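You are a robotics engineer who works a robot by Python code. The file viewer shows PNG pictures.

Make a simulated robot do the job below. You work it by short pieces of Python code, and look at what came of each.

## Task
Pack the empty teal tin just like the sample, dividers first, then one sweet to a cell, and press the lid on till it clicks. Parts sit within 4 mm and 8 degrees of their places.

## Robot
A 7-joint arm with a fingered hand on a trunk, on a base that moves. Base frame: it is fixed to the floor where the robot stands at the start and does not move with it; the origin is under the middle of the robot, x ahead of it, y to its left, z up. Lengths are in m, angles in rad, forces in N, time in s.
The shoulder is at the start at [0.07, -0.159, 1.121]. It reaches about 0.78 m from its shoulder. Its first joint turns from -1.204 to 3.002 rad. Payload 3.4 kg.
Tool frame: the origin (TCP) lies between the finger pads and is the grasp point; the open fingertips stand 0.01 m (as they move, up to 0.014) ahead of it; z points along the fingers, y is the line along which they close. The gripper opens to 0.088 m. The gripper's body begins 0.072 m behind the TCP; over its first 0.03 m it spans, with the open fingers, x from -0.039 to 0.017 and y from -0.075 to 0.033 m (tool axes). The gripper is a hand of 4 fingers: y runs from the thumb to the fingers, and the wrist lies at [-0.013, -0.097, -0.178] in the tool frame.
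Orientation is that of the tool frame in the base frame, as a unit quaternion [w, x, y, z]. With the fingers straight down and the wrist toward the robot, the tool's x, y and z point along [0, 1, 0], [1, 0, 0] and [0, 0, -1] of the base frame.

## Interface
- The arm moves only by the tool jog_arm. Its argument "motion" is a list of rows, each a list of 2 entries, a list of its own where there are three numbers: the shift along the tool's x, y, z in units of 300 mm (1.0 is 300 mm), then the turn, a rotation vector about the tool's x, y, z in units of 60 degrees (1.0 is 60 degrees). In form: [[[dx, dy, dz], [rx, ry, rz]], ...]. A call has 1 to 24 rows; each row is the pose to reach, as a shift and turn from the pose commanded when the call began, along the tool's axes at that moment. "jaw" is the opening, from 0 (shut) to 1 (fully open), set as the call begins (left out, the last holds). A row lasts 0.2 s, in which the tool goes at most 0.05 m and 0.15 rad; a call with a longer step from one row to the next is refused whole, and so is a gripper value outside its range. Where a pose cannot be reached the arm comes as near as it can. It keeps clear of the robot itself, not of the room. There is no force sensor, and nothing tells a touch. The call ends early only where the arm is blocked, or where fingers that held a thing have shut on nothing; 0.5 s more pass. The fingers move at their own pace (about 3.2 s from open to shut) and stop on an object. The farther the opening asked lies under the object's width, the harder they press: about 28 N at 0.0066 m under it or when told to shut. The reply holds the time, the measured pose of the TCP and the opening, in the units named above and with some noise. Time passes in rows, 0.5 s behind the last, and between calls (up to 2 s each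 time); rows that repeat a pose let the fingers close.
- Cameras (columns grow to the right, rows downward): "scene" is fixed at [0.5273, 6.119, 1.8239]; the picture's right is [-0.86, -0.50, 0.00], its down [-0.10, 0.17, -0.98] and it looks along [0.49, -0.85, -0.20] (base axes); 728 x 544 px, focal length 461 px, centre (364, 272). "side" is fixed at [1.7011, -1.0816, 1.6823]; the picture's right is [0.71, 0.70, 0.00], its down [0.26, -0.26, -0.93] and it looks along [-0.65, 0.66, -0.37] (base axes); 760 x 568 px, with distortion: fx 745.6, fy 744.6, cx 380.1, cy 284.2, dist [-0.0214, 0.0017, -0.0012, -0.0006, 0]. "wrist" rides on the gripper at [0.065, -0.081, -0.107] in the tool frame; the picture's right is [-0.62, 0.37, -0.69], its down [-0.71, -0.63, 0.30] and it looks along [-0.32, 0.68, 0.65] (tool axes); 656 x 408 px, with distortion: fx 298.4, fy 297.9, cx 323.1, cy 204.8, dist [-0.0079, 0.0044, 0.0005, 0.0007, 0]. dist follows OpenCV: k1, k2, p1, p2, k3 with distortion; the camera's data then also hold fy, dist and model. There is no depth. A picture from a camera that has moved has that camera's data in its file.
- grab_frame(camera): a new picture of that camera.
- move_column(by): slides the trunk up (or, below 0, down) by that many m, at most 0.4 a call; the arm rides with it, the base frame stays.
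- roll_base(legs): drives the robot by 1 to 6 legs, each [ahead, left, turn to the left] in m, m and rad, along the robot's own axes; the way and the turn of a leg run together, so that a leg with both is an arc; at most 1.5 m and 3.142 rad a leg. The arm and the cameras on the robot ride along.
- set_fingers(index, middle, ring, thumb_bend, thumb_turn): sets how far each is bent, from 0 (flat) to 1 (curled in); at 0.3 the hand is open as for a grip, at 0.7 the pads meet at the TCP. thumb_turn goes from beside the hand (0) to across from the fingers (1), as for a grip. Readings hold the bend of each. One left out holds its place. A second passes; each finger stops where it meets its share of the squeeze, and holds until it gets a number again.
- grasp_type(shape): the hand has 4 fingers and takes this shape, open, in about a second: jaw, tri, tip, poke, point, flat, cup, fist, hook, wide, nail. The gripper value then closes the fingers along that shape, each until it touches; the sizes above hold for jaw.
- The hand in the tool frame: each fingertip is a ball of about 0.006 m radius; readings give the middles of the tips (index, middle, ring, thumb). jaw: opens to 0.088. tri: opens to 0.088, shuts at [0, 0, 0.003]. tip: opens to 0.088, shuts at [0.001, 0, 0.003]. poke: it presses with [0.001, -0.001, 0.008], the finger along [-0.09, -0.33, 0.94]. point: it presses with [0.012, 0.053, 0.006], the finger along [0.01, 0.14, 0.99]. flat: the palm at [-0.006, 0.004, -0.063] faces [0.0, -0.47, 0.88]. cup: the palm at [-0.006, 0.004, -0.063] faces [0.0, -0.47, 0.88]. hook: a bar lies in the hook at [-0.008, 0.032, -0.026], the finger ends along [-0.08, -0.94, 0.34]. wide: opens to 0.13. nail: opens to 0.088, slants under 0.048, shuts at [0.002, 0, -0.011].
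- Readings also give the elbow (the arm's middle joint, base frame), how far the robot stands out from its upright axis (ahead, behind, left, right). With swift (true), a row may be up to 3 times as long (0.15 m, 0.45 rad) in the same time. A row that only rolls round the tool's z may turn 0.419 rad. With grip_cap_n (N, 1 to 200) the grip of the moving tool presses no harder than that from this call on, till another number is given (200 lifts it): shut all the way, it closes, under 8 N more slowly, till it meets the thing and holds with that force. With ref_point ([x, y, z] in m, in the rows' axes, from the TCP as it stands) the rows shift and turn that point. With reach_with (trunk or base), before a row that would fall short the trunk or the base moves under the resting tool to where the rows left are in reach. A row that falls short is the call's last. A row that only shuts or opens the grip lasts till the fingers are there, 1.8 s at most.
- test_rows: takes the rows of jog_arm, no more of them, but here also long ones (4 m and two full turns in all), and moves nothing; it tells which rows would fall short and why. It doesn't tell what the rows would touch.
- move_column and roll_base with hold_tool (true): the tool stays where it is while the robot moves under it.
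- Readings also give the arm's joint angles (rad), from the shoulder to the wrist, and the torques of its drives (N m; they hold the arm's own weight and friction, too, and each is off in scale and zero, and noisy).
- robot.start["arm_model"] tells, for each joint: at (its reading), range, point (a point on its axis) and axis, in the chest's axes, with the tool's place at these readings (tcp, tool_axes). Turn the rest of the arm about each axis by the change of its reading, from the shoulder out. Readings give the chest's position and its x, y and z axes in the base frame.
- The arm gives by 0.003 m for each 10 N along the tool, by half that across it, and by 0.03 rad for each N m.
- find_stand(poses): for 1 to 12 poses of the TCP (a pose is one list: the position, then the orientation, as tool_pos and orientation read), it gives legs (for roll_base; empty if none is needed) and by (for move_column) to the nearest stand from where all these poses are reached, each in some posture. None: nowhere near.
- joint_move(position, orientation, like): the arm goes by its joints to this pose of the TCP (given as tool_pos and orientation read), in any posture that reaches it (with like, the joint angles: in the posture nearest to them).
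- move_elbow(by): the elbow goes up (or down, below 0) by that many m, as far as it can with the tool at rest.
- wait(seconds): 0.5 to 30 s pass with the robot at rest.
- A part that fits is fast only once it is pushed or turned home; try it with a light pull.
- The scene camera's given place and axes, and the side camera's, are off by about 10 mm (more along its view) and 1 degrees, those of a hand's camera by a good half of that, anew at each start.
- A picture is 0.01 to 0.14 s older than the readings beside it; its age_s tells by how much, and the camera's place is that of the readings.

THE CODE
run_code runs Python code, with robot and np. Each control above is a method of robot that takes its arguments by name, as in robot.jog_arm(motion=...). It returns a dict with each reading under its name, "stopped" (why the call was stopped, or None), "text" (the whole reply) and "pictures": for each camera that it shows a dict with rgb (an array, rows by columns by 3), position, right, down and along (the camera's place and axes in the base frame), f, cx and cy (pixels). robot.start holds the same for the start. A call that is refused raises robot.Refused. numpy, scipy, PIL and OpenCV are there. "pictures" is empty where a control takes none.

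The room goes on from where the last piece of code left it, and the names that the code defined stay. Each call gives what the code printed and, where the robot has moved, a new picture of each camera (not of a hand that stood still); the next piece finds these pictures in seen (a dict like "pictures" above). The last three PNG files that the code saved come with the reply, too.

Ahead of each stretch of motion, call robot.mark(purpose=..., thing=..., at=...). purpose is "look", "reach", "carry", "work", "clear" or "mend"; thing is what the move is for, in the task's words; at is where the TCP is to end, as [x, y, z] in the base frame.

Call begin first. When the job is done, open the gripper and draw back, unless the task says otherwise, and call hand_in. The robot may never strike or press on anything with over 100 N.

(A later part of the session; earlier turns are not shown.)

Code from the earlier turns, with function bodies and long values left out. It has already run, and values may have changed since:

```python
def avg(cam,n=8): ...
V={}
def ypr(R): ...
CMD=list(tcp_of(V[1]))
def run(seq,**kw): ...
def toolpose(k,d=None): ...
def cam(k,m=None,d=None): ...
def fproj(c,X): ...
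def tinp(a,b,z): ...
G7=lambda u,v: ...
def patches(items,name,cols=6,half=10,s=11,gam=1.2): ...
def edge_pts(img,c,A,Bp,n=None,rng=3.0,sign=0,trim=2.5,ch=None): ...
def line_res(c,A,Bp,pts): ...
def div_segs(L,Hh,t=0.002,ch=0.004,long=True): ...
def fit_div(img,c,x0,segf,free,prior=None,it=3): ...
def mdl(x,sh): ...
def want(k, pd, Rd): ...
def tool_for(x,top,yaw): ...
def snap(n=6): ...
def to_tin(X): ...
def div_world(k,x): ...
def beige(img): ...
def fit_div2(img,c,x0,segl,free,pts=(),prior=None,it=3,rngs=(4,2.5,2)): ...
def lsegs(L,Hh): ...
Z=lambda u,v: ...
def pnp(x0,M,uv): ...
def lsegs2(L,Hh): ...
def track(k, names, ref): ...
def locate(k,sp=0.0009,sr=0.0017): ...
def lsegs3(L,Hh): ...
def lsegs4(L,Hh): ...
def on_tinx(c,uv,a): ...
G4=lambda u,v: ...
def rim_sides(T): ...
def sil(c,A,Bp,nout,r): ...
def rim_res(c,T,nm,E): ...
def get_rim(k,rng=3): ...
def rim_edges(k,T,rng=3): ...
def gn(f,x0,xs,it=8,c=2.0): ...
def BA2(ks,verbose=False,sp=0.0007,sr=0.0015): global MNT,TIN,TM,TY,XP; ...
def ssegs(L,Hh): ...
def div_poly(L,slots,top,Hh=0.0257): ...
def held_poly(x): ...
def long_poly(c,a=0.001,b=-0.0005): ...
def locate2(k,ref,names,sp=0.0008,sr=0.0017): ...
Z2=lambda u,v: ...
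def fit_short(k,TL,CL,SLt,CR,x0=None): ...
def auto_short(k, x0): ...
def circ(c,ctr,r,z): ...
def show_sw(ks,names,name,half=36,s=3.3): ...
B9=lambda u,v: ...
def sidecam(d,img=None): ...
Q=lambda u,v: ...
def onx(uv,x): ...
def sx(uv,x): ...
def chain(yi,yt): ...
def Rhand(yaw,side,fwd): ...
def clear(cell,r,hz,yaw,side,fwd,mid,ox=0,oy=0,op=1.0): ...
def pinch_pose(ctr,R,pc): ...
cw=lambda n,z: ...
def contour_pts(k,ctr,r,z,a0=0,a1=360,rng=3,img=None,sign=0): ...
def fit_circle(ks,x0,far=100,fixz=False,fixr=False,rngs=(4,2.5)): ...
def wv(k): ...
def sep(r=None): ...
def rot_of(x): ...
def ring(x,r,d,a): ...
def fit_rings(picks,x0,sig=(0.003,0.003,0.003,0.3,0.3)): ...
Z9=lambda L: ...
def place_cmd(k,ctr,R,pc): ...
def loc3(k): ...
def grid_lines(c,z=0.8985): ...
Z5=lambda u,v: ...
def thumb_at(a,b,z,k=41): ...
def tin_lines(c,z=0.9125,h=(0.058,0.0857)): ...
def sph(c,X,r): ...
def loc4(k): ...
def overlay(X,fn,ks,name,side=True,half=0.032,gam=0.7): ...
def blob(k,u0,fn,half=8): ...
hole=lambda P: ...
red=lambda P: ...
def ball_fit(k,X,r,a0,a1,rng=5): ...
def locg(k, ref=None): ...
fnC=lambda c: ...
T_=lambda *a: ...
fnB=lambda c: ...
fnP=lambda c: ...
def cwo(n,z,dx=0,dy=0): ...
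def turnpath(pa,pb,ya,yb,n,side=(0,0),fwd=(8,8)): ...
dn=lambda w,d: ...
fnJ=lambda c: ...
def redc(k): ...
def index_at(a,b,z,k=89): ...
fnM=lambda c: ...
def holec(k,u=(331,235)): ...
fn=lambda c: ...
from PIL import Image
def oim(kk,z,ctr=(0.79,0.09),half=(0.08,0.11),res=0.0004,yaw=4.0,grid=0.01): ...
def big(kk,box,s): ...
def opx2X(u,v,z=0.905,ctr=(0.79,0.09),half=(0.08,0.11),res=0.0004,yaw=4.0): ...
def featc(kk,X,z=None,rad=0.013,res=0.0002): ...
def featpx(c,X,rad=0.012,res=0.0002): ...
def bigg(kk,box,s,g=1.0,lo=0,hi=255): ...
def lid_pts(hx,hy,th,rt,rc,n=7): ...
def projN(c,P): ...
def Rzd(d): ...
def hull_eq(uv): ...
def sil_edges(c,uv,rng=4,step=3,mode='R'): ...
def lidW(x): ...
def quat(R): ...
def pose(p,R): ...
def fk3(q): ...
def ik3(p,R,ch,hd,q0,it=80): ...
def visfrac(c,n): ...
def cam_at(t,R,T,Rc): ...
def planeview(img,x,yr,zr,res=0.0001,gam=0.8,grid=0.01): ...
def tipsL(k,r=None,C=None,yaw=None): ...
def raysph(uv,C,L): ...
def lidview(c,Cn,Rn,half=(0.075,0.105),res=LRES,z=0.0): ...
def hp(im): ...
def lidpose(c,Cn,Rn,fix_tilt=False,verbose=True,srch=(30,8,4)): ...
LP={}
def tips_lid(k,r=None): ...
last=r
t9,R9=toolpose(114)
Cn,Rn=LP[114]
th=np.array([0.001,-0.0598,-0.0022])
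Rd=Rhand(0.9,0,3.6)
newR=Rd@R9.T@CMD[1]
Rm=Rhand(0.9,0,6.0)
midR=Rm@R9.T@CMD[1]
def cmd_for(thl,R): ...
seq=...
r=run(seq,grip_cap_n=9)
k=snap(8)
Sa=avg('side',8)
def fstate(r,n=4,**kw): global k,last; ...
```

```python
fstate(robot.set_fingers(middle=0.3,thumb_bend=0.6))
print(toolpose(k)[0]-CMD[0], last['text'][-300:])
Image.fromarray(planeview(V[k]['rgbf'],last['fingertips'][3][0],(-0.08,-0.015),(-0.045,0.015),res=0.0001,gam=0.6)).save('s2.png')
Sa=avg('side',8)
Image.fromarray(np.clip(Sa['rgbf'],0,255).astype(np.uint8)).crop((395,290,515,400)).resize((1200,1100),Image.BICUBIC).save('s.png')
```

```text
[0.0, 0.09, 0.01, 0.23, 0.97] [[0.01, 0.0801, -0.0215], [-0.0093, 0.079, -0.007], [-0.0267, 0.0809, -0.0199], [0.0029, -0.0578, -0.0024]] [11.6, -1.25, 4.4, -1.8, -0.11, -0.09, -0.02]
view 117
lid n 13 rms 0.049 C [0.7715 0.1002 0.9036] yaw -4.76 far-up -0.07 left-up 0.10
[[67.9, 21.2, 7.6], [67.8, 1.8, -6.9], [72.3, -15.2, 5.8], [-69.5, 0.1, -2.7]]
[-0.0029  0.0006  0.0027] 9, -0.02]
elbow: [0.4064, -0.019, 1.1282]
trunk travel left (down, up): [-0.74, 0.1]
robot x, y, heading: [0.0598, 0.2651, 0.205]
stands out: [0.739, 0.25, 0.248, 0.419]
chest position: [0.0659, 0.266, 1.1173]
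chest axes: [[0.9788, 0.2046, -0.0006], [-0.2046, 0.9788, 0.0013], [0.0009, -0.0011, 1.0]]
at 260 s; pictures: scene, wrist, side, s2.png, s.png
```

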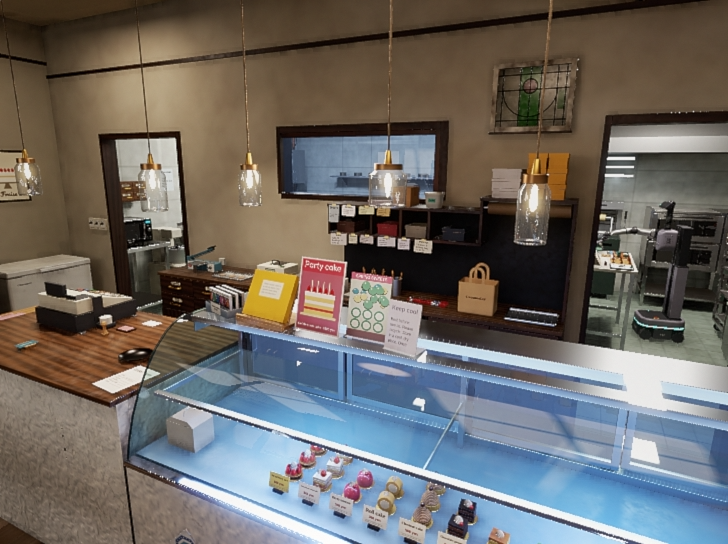

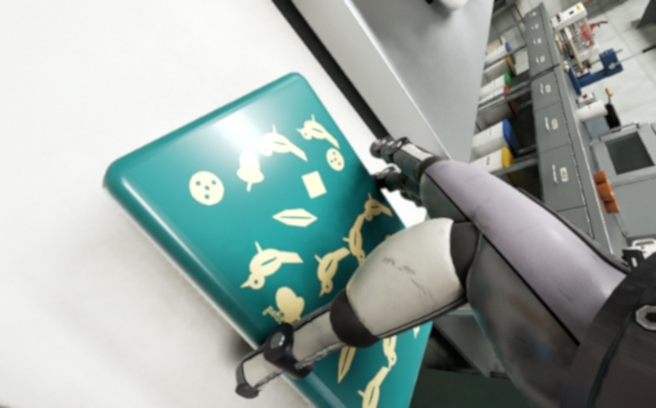

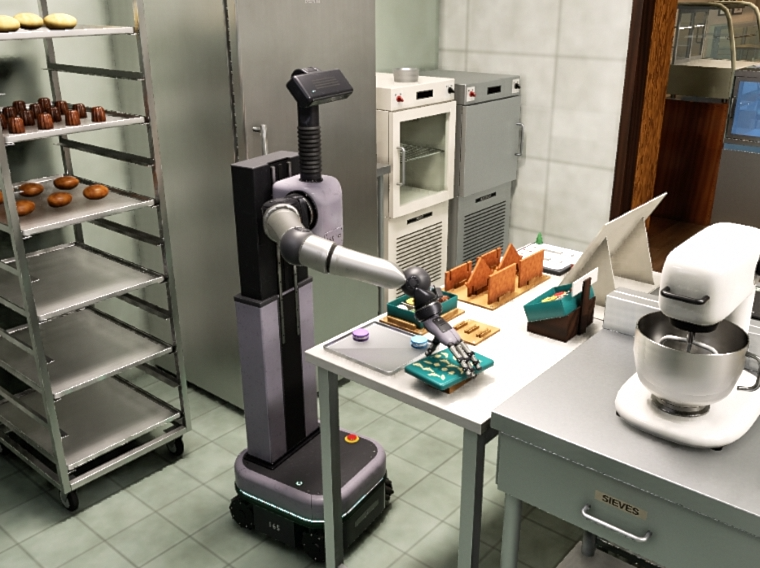

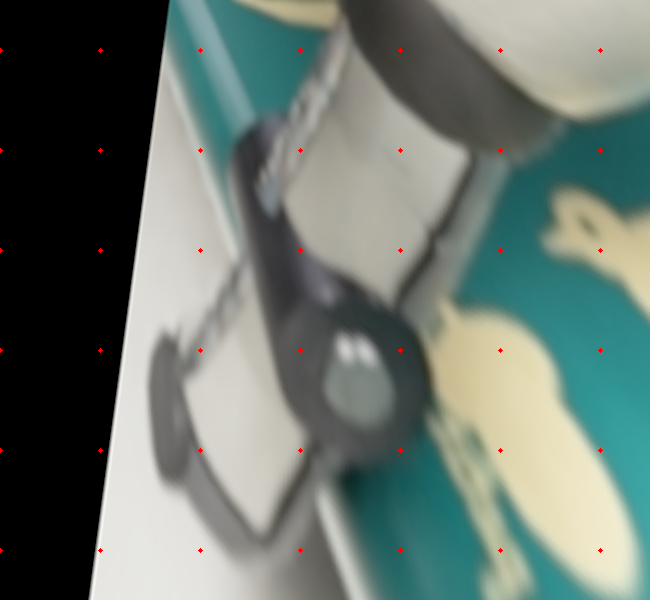

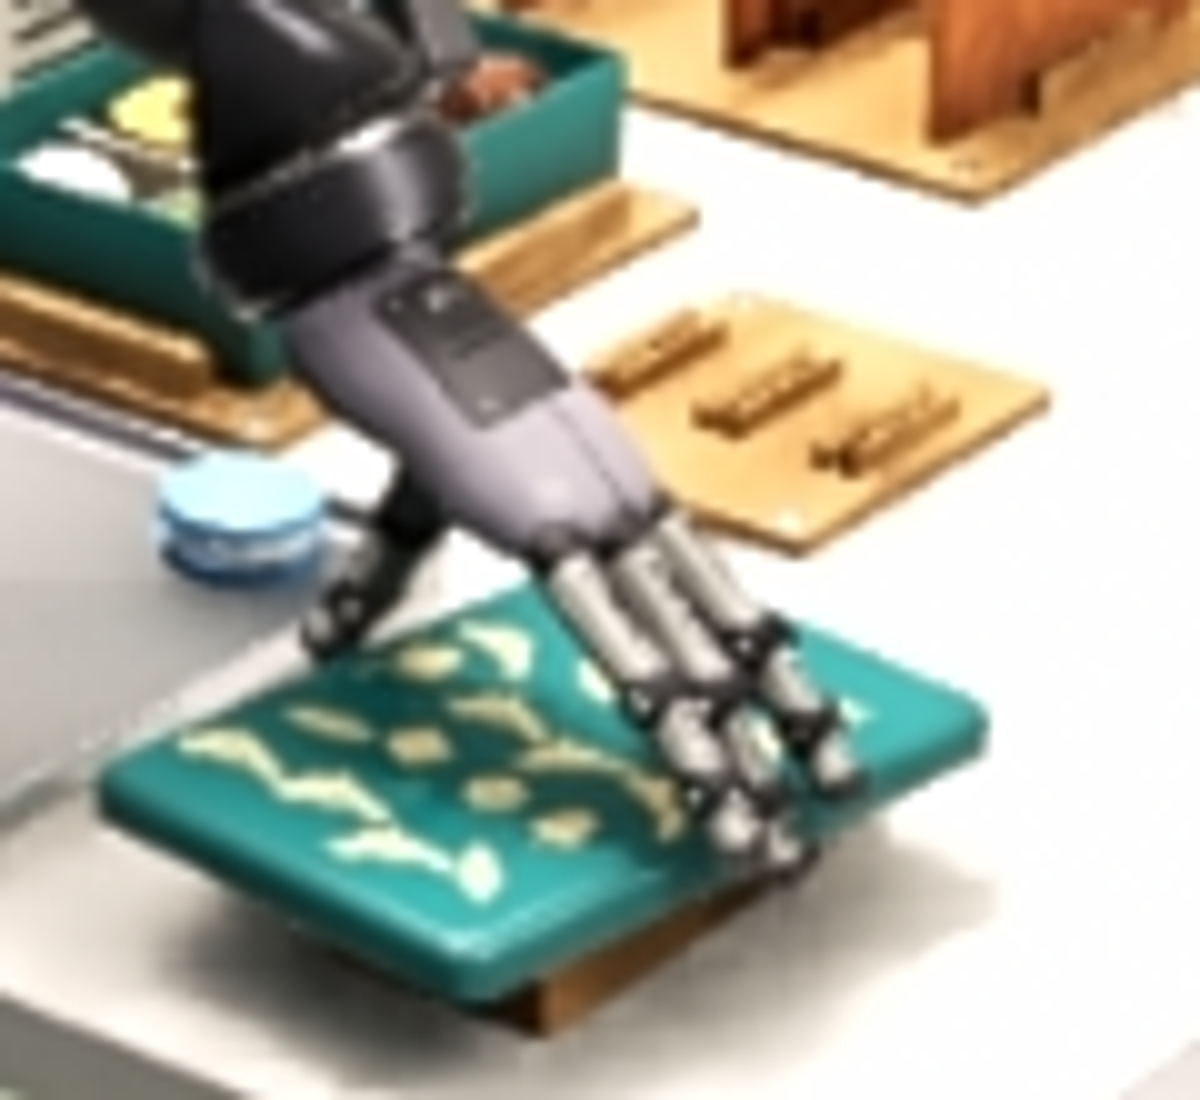

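```python
robot.mark(purpose='carry',thing='lid',at=[0.487,0.33,0.905])
seq=[(CMD[0]+np.array([0,0,dz]),CMD[1].copy()) for dz in (0.001,0.002,0.0035,0.0055,0.0075,0.009)]
r=run(seq)
kp=max(LP); k=snap(6)
for dz in (0.006,0.0):
    try:
        LP[k]=lidpose(cam(k),LP[kp][0]+[0,0,dz],LP[kp][1],srch=(34,20,8,4)); break
    except Exception as e: print('fail',dz,e)
print(tips_lid(k))
Image.fromarray(planeview(V[k]['rgbf'],last['fingertips'][3][0],(-0.08,-0.015),(-0.045,0.015),res=0.0001,gam=0.6)).save('s2.png')
Sa=avg('side',8)
Image.fromarray(np.clip(Sa['rgbf'],0,255).astype(np.uint8)).crop((395,290,515,400)).resize((1200,1100),Image.BICUBIC).save('s.png')
```

```text
stopped None | act [0.7596 0.1045 0.9038] [1.12 3.8  0.27] | act-cmd mm [-3.2  0.9  2.7] | w 0.1202 bend [0.0, 0.11, 0.01, 0.3, 0.98]
  q [1.682, 0.85, 1.267, 1.161, 1.405, 0.894, -2.529] tau [12.36, -1.04, 4.57, -1.54, -0.03, 0.03, -0.02] chest [0.066, 0.2659, 1.1173] 
  tips [[0.01, 0.0801, -0.0215], [-0.0092, 0.0755, -0.0037], [-0.0267, 0.0809, -0.0199], [0.0016, -0.0528, -0.0005]]
view 118
lid n 13 rms 0.039 C [0.7682 0.0999 0.9063] yaw -4.76 far-up 4.37 left-up 0.66
[[ 71.8  22.2   8. ]
 [ 66.7   2.4  -9. ]
 [ 76.1 -14.2   6.2]
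 [-61.2   0.2   6.2]]
at 262 s; pictures: scene, wrist, side, s2.png, s.png
```

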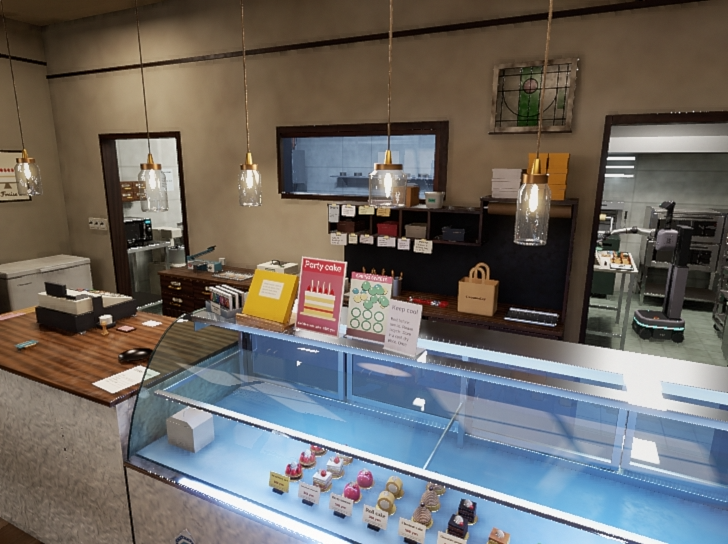

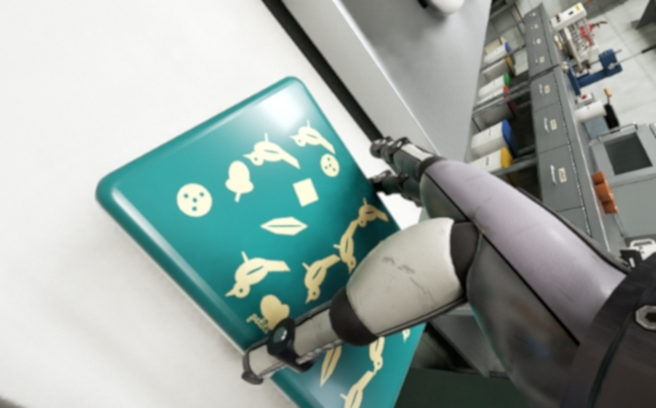

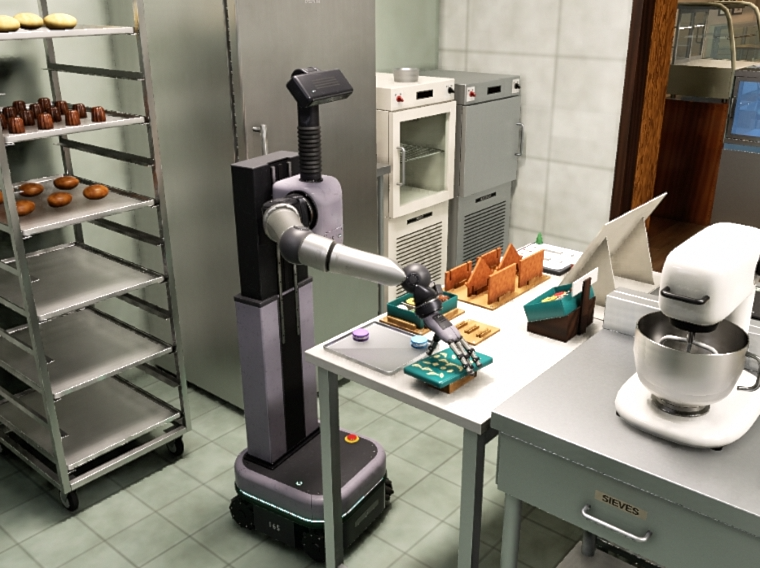

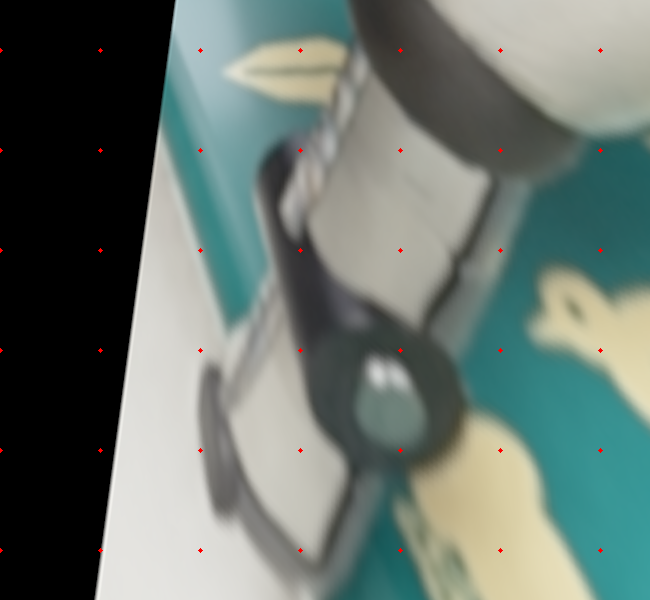

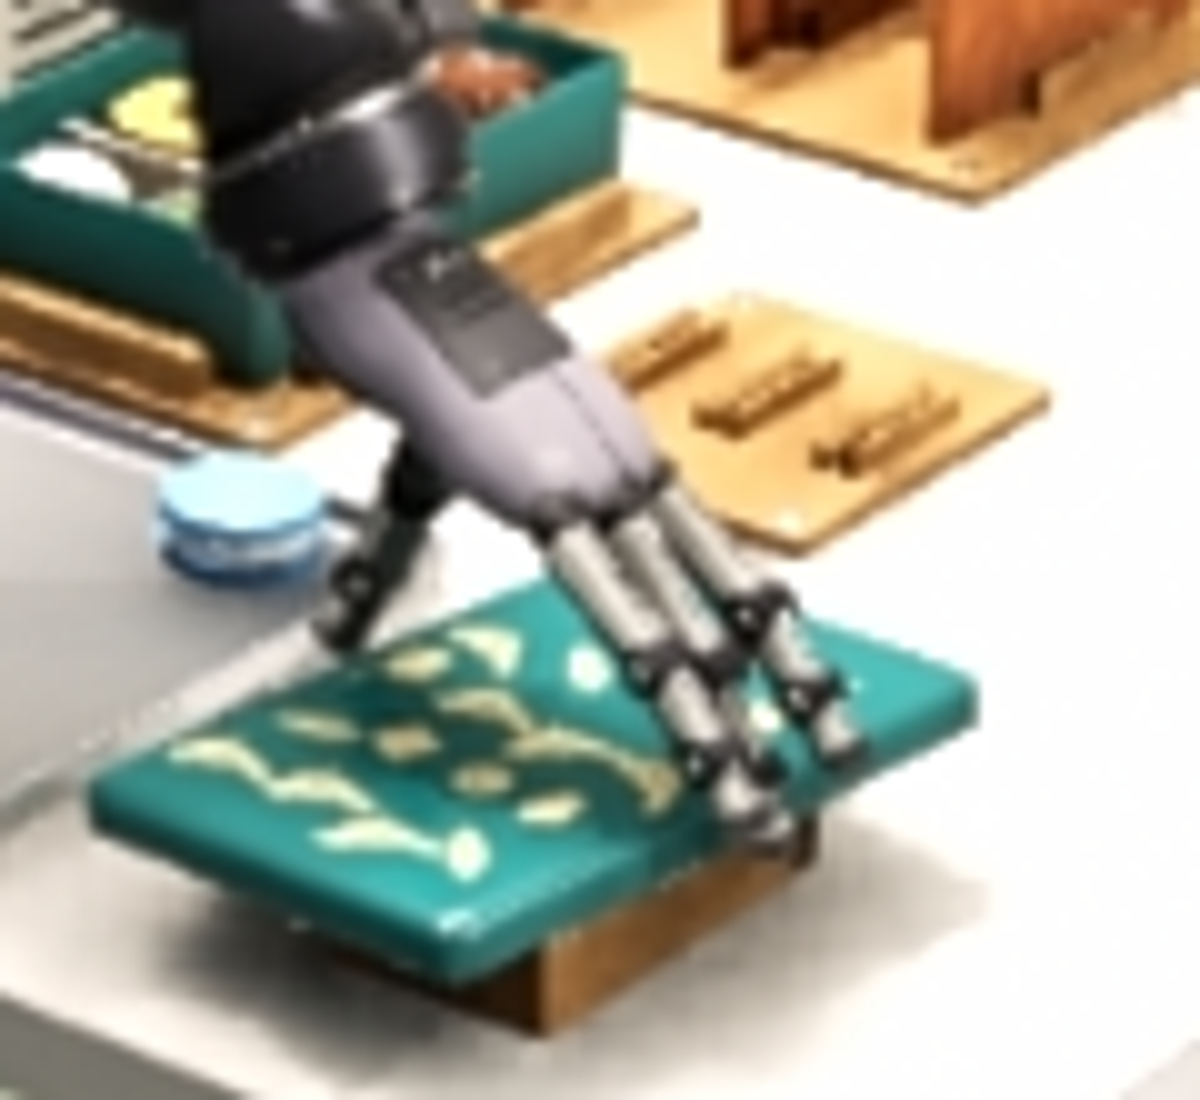

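```python
robot.mark(purpose='mend',thing='lid',at=[float(x) for x in CMD[0]])
fstate(robot.set_fingers(middle=0.025,thumb_bend=0.24),srch=(34,20,8,4))
print(toolpose(k)[0]-CMD[0])
Sa=avg('side',8)
Image.fromarray(np.clip(Sa['rgbf'],0,255).astype(np.uint8)).crop((395,290,515,400)).resize((1200,1100),Image.BICUBIC).save('s.png')
```

```text
[0.0, 0.02, 0.01, 0.26, 1.0] [[0.01, 0.0801, -0.0215], [-0.0101, 0.0856, -0.0121], [-0.0267, 0.0809, -0.0199], [-0.0038, -0.0568, -0.0022]] [13.04, -1.3, 5.18, -1.8, -0.11, -0.3, 0.05]
view 119
lid n 14 rms 0.026 C [0.7666 0.101  0.9069] yaw -3.97 far-up 3.00 left-up 0.41
[[73.0, 21.4, 9.6], [79.1, 1.7, -0.5], [76.8, -15.1, 7.8], [-63.5, -4.5, 6.4]]
[-0.0037  0.0021  0.003 ]
at 263 s; pictures: scene, wrist, side, s.png
```

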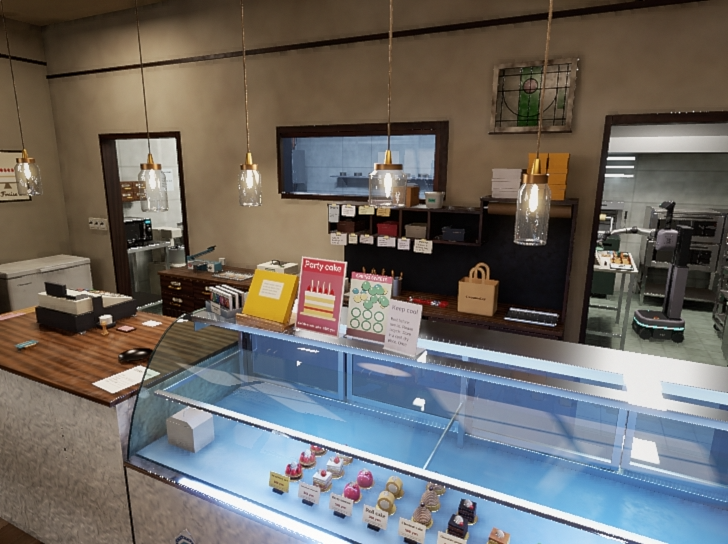

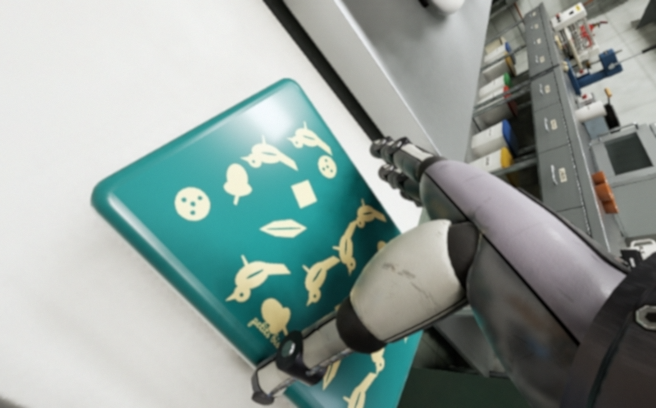

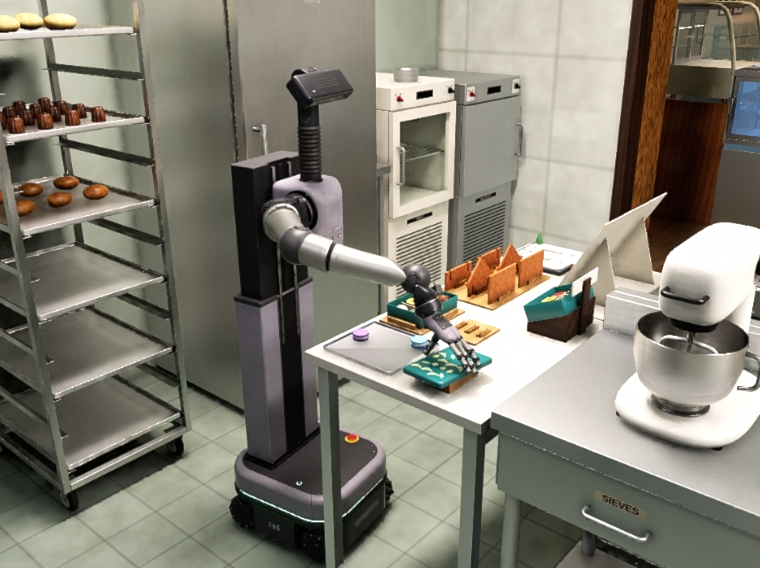

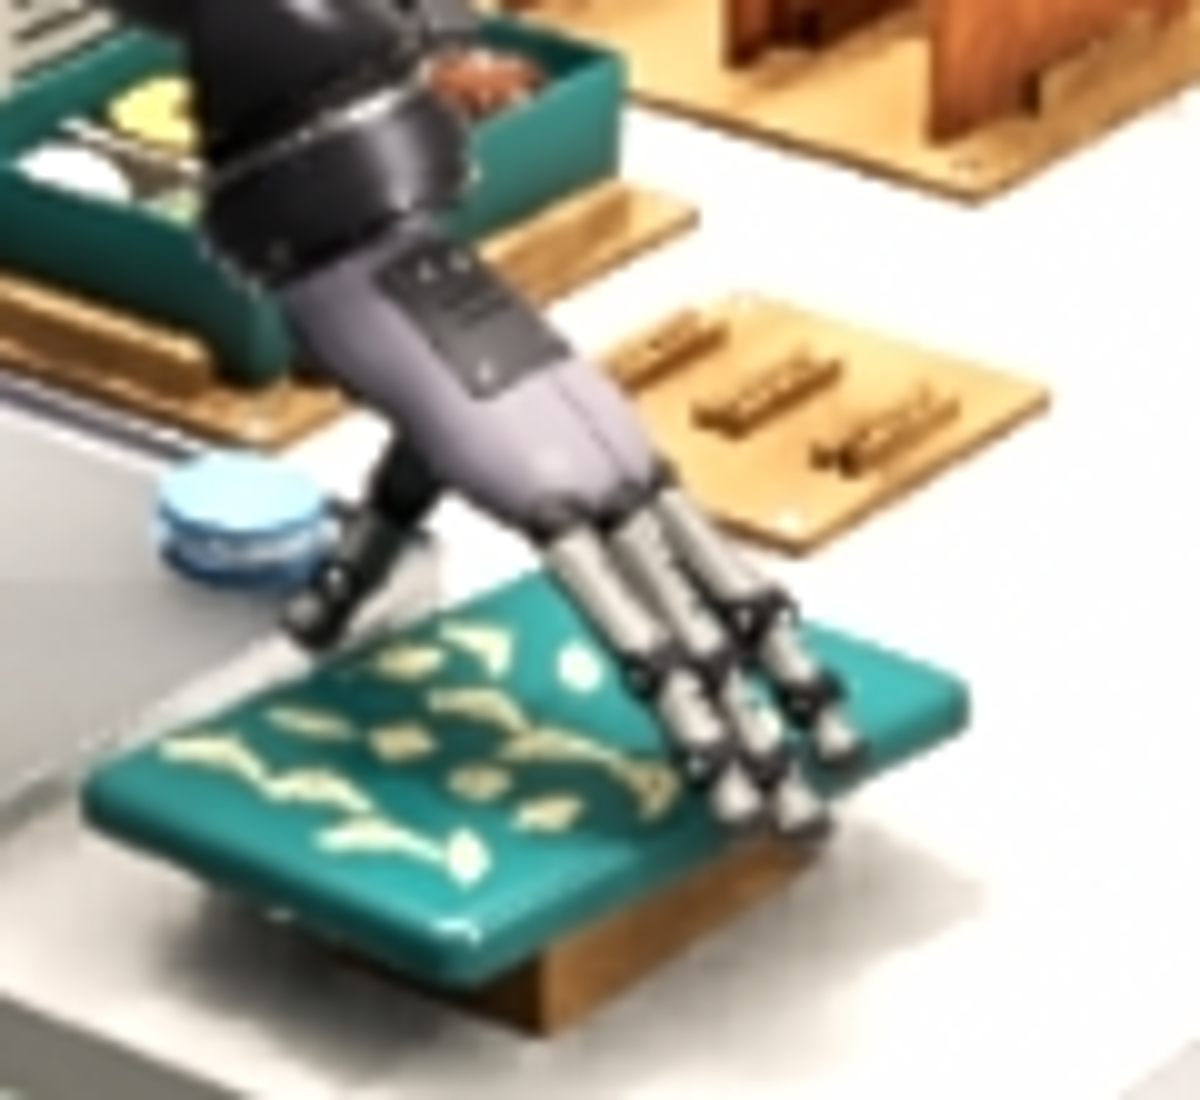

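```python
t9,R9=toolpose(119)
Cn=np.array([0.7669,0.1010,0.9057])
mt=np.array([-0.0101,0.0856,-0.0121])
def cmd_m(ml,yaw,fwd):
    R=Rhand(yaw,0,fwd)
    return (CMD[0]+(Cn+Rzd(-3.97)@(np.array(ml)*1e-3)-R@mt)-t9, R@R9.T@CMD[1])
print((t9+R9@mt-Cn)@Rzd(-3.97)*1000, ypr(R9))
seq=[cmd_m((76.5,1.3,4),0.8,5.2),cmd_m((72,0.5,2.5),0.1,6.0),cmd_m((69.5,0,0),-0.3,6.0),cmd_m((68.7,0,-2.3),-0.3,6.0),cmd_m((68.5,0,-3.4),-0.3,6.0)]
robot.mark(purpose='reach',thing='lid',at=[float(x) for x in seq[-1][0]])
r=run(seq,grip_cap_n=20)
k=snap(6); LP[k]=lidpose(cam(k),Cn,Rzd(-3.97),srch=(34,20,8,4)); print(tips_lid(k))
```

```text
[78.6566  1.6823  4.8581] [1.0707 3.7085 0.2203]
stopped None | act [0.7483 0.1069 0.8977] [ 0.06  5.96 -0.19] | act-cmd mm [-4.2  2.2  1.4] | w 0.122 bend [0.0, 0.02, 0.01, 0.26, 1.0]
  q [1.689, 0.852, 1.253, 1.189, 1.403, 0.932, -2.494] tau [12.95, -0.71, 5.07, -1.52, -0.19, -0.28, 0.07] chest [0.0662, 0.2658, 1.1173] 
  tips [[0.01, 0.0801, -0.0215], [-0.0091, 0.0866, -0.0141], [-0.0267, 0.0809, -0.0199], [-0.0068, -0.054, -0.001]]
view 120
lid n 13 rms 0.036 C [0.7664 0.0998 0.9044] yaw -3.96 far-up -0.01 left-up 0.11
[[ 62.5  21.6   6.3]
 [ 69.5   2.9  -1.7]
 [ 65.7 -15.    4.8]
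 [-71.5  -4.7  -0.1]]
at 265 s; pictures: scene, wrist, side
```

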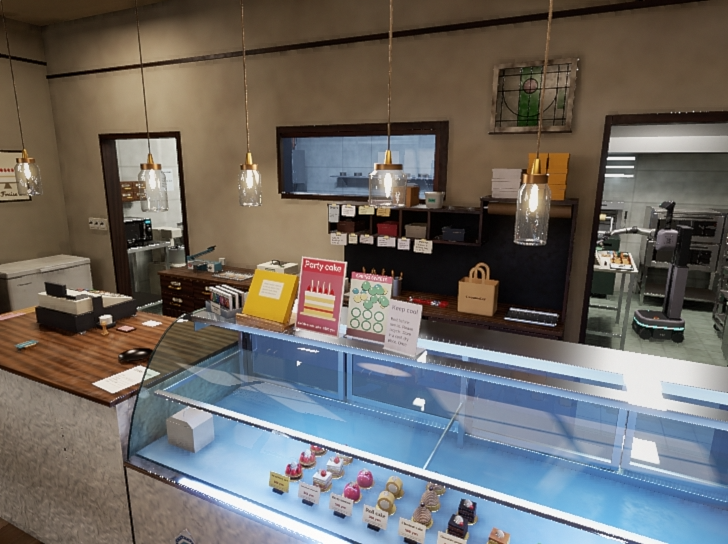

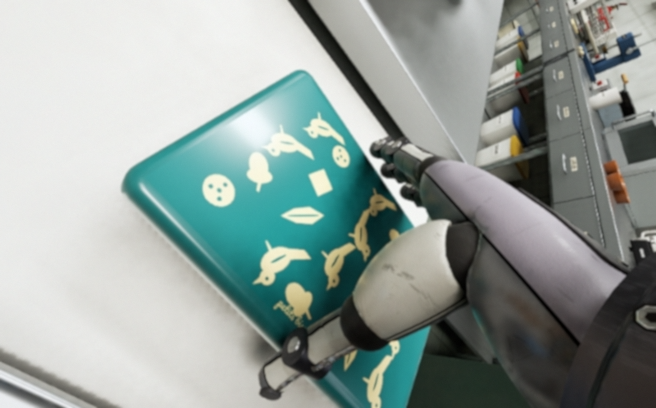

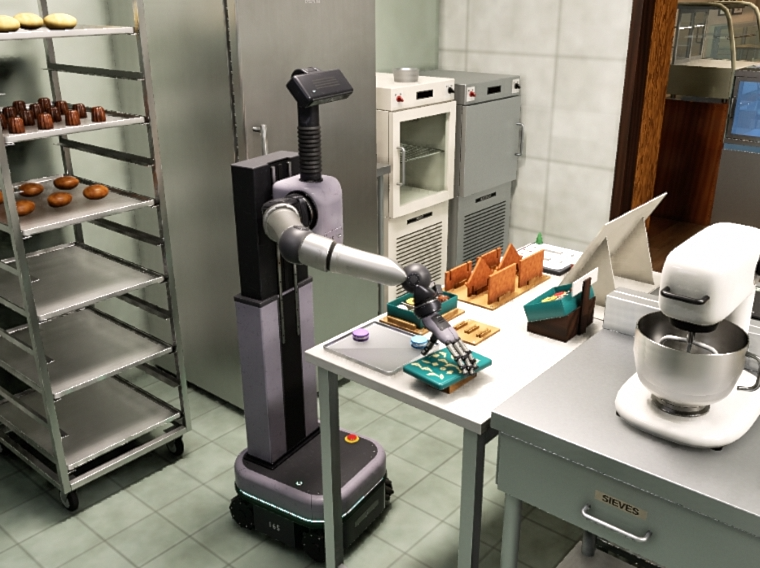

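```python
fstate(robot.set_fingers(middle=0.06,thumb_bend=0.55),n=6)
print(toolpose(k)[0]-CMD[0])
Image.fromarray(planeview(V[k]['rgbf'],last['fingertips'][3][0],(-0.08,-0.015),(-0.045,0.015),res=0.0001,gam=0.6)).save('s2.png')
Sa=avg('side',8)
Image.fromarray(np.clip(Sa['rgbf'],0,255).astype(np.uint8)).crop((395,290,515,400)).resize((1200,1100),Image.BICUBIC).save('s.png')
```

```text
[0.0, 0.03, 0.01, 0.23, 1.0] [[0.01, 0.0801, -0.0215], [-0.0093, 0.0857, -0.0115], [-0.0267, 0.0823, -0.0201], [-0.0067, -0.0468, 0.0009]] [11.19, -1.01, 3.81, -1.43, -0.09, 0.08, 0.03]
view 121
lid n 14 rms 0.045 C [0.7708 0.1001 0.9057] yaw -3.73 far-up 0.04 left-up 0.11
[[59.6, 21.0, 8.7], [65.5, 1.9, -1.7], [64.1, -15.5, 7.3], [-67.5, -4.2, -0.8]]
[-0.0027  0.0023  0.0048]
at 266 s; pictures: scene, wrist, side, s2.png, s.png
```

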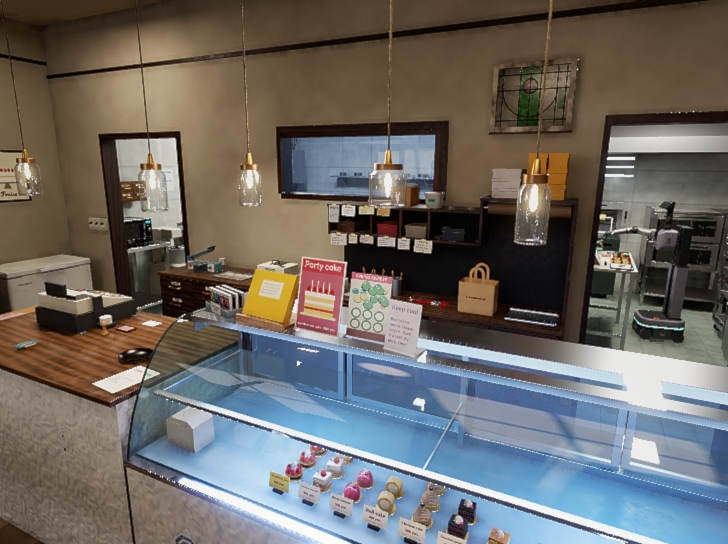

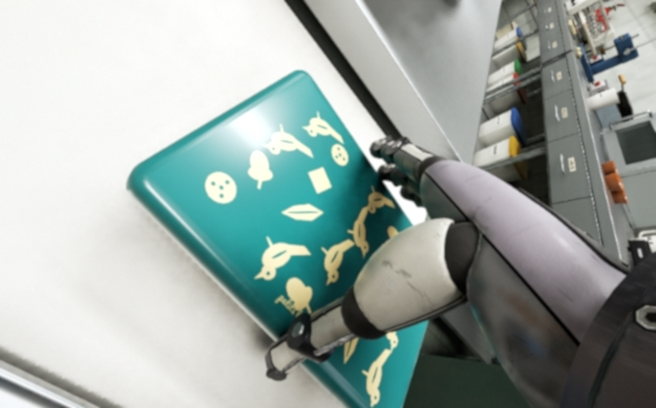

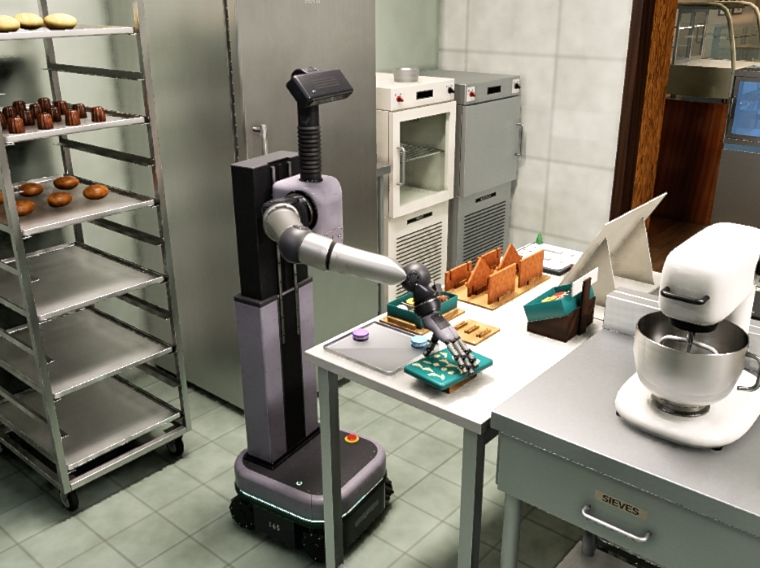

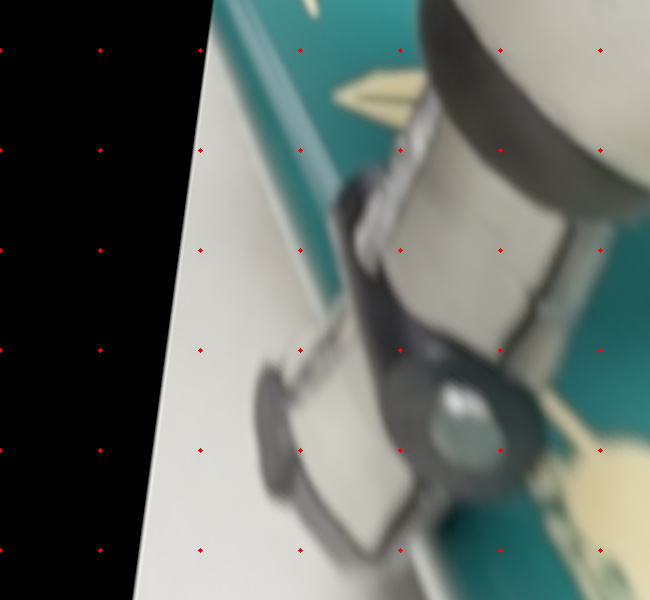

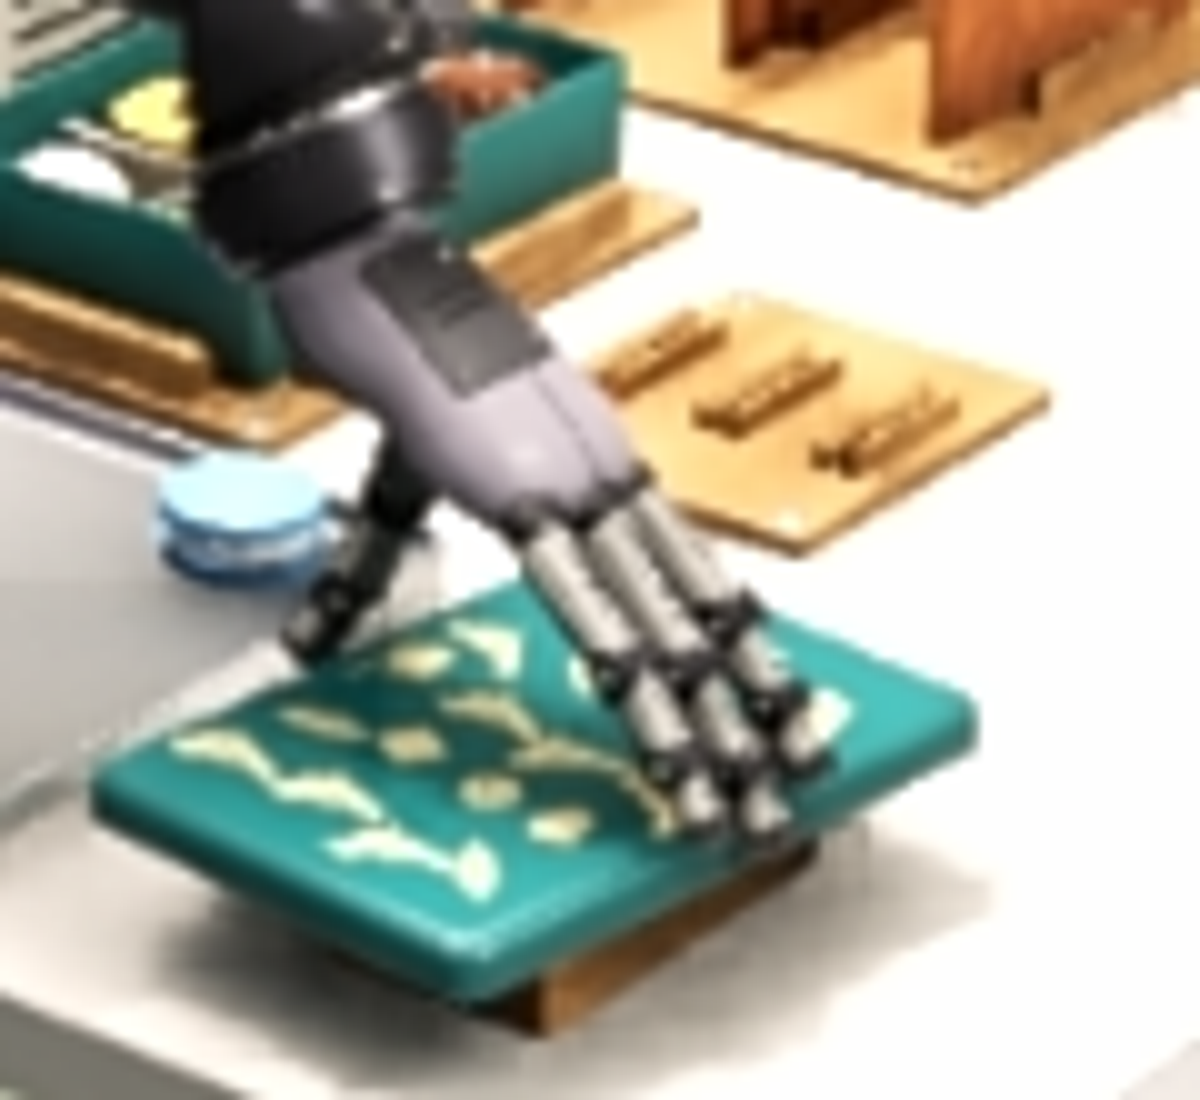

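```python
robot.mark(purpose='mend',thing='lid',at=[float(x) for x in CMD[0]])
fstate(robot.set_fingers(middle=0.03,thumb_bend=0.04,thumb_turn=1.0),n=8)
print(toolpose(k)[0]-CMD[0])
Image.fromarray(planeview(V[k]['rgbf'],last['fingertips'][3][0],(-0.08,-0.005),(-0.065,0.015),res=0.0001,gam=0.6)).save('s2.png')
Sa=avg('side',12)
Image.fromarray(np.clip(Sa['rgbf'],0,255).astype(np.uint8)).crop((395,290,515,400)).resize((1200,1100),Image.BICUBIC).save('s.png')
```

```text
[0.0, 0.02, 0.01, 0.22, 0.97] [[0.01, 0.0801, -0.0215], [-0.0085, 0.0869, -0.0139], [-0.0267, 0.0823, -0.0201], [0.0069, -0.0606, -0.0041]] [12.84, -1.7, 5.21, -1.9, -0.05, -0.2, -0.01]
view 122
lid n 14 rms 0.042 C [0.7688 0.1015 0.9049] yaw -5.30 far-up -0.09 left-up 0.03
[[60.4, 21.0, 6.2], [68.1, 3.1, -2.0], [65.9, -15.3, 4.7], [-80.4, 4.7, 3.4]]
[-0.0035  0.002   0.0017]
at 267 s; pictures: scene, wrist, side, s2.png, s.png
```

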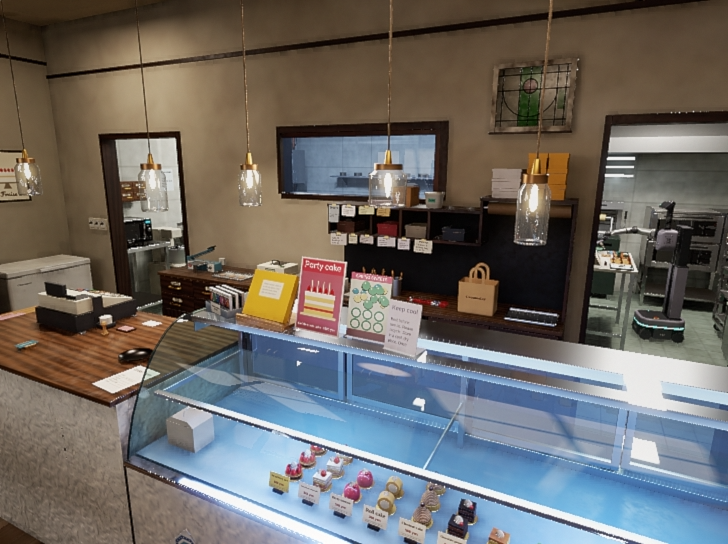

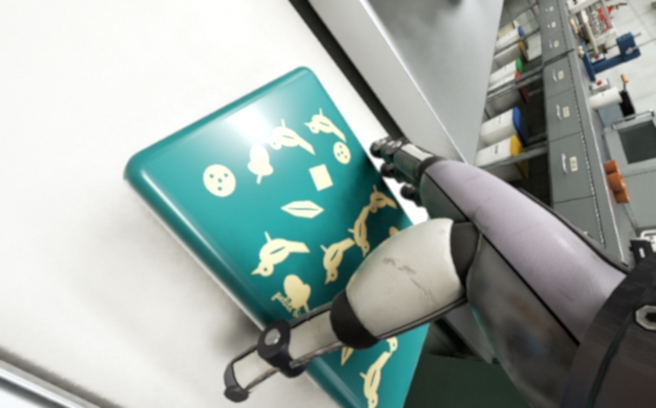

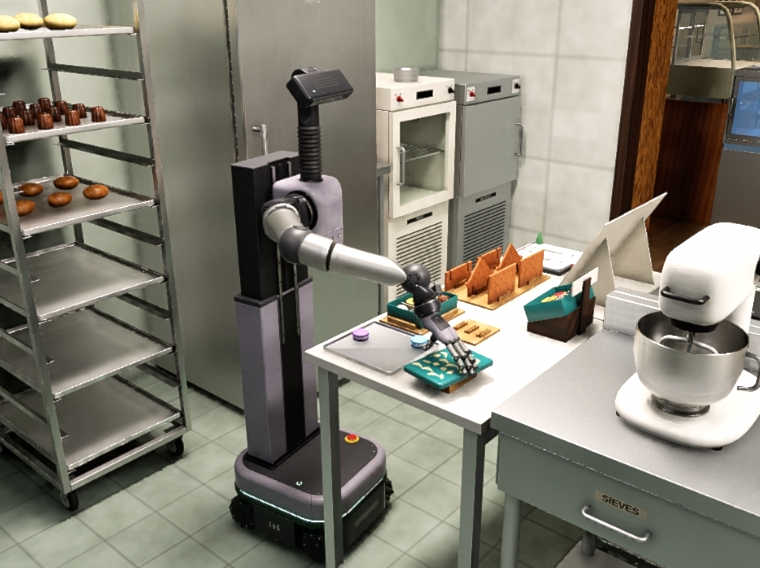

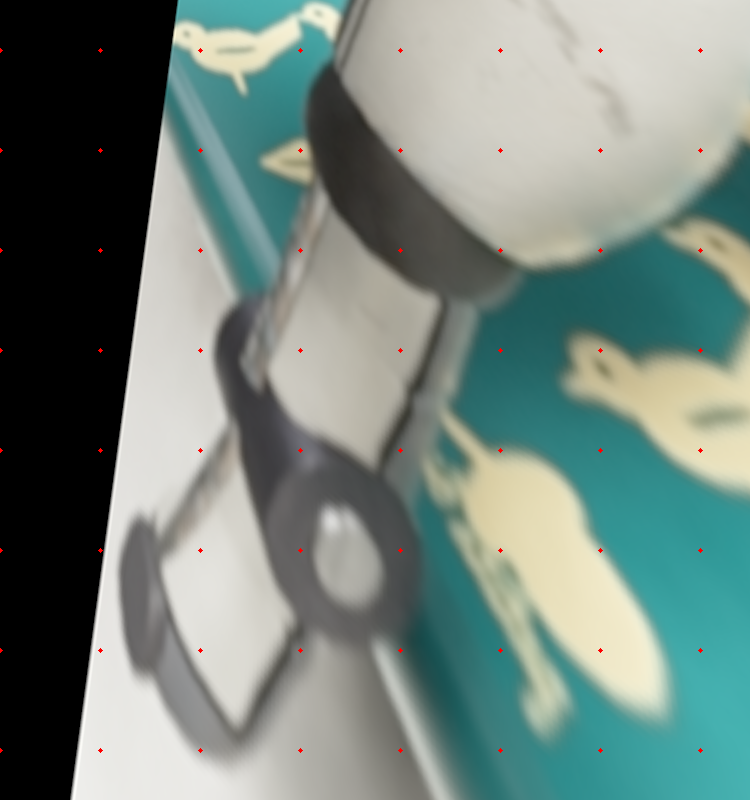

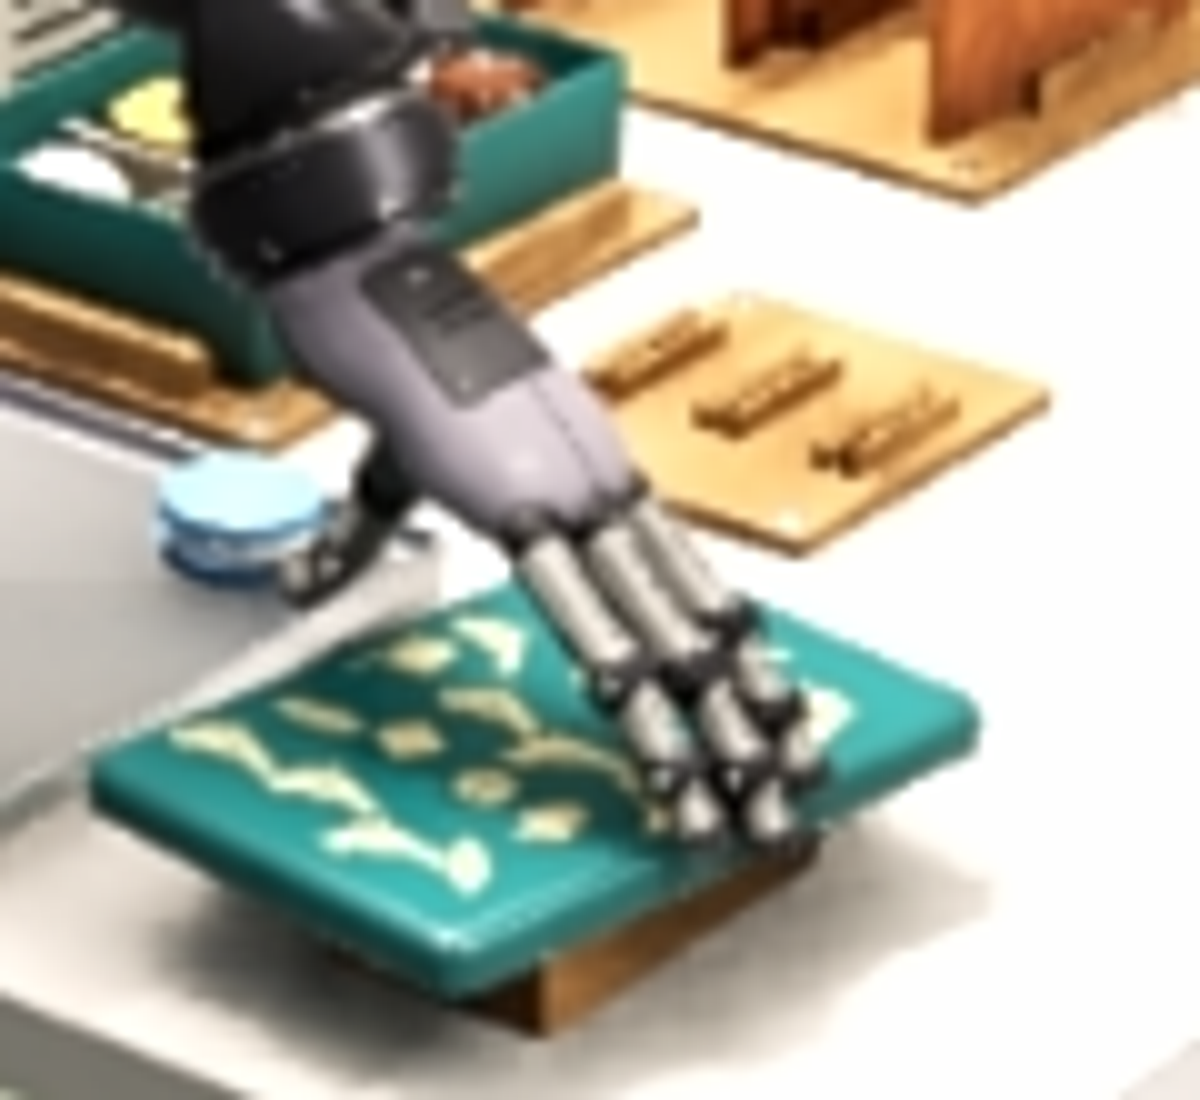

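```python
t9,R9=toolpose(122); Cn,Rn=LP[122]
fe=np.array([-0.009,0.0773,-0.0108])
print((t9+R9@fe-Cn)@Rzd(-5.3)*1000, ypr(R9))
def cmd_f(ml,yaw,fwd):
    R=Rhand(yaw,0,fwd)
    return (CMD[0]+(Cn+Rzd(-5.3)@(np.array(ml)*1e-3)-R@fe)-t9, R@R9.T@CMD[1])
seq=[cmd_f((58.8,1.3,-2.5),0.4,4.5),cmd_f((58.6,0.7,-1.2),0.8,1.5),cmd_f((58.5,0.2,-0.5),1.2,-1.5),cmd_f((58.6,0,-0.5),1.3,-3.3),cmd_f((58.7,0,-0.6),1.3,-4.0)]
for p_,R_ in seq:
    Rt=R_@CMD[1].T@R9; pt_=p_-CMD[0]+t9
    print(np.round((np.array([[0.005,-0.049,-0.0184],last['fingertips'][3],last['fingertips'][1]])@Rt.T+pt_-Cn)@Rzd(-5.3)*1000,1).tolist())
robot.mark(purpose='reach',thing='lid',at=[float(x) for x in seq[-1][0]])
r=run(seq,grip_cap_n=16)
fstate(r,n=6)
Image.fromarray(planeview(V[k]['rgbf'],last['fingertips'][3][0],(-0.08,-0.005),(-0.065,0.015),res=0.0001,gam=0.6)).save('s2.png')
```

```text
[58.3221  1.6877 -4.1597] [ 0.0654  5.9974 -0.2488]
[[-67.3, 2.8, 15.0], [-80.1, 3.4, 1.6], [68.5, 2.8, -0.2]]
[[-68.2, 1.2, 9.7], [-80.3, 1.8, -4.3], [68.2, 2.2, 1.6]]
[[-68.7, -0.2, 3.8], [-80.1, 0.4, -10.8], [67.9, 1.8, 2.9]]
[[-68.7, -0.6, -0.2], [-79.6, 0.0, -15.1], [67.9, 1.6, 3.1]]
[[-68.6, -0.6, -1.8], [-79.3, 0.0, -16.9], [67.9, 1.6, 3.2]]
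stopped None | act [0.7506 0.103  0.8885] [ 1.2  -4.06  0.36] | act-cmd mm [-3.6  1.6  2.2] | w 0.1311 bend [0.0, 0.03, 0.01, 0.07, 0.95]
  q [1.682, 0.956, 1.21, 1.37, 1.152, 0.759, -2.279] tau [11.78, -0.73, 5.74, -1.29, -0.22, -0.35, 0.08] chest [0.0661, 0.2657, 1.1173] 
  tips [[0.01, 0.0801, -0.0215], [-0.0095, 0.0864, -0.0134], [-0.0267, 0.0823, -0.0201], [0.002, -0.0635, -0.0056]]
[0.0, 0.03, 0.01, 0.07, 0.95] [[0.01, 0.0801, -0.0215], [-0.0095, 0.0864, -0.0134], [-0.0267, 0.0823, -0.0201], [0.002, -0.0635, -0.0056]] [11.78, -0.73, 5.74, -1.29, -0.22, -0.35, 0.08]
view 123
lid n 14 rms 0.083 C [0.7689 0.1004 0.9048] yaw -5.19 far-up -0.03 left-up 0.17
[[58.4, 19.4, 10.9], [67.3, 0.8, 3.2], [64.7, -16.8, 9.6], [-82.0, -4.3, -15.2]]
at 269 s; pictures: scene, wrist, side, s2.png
```

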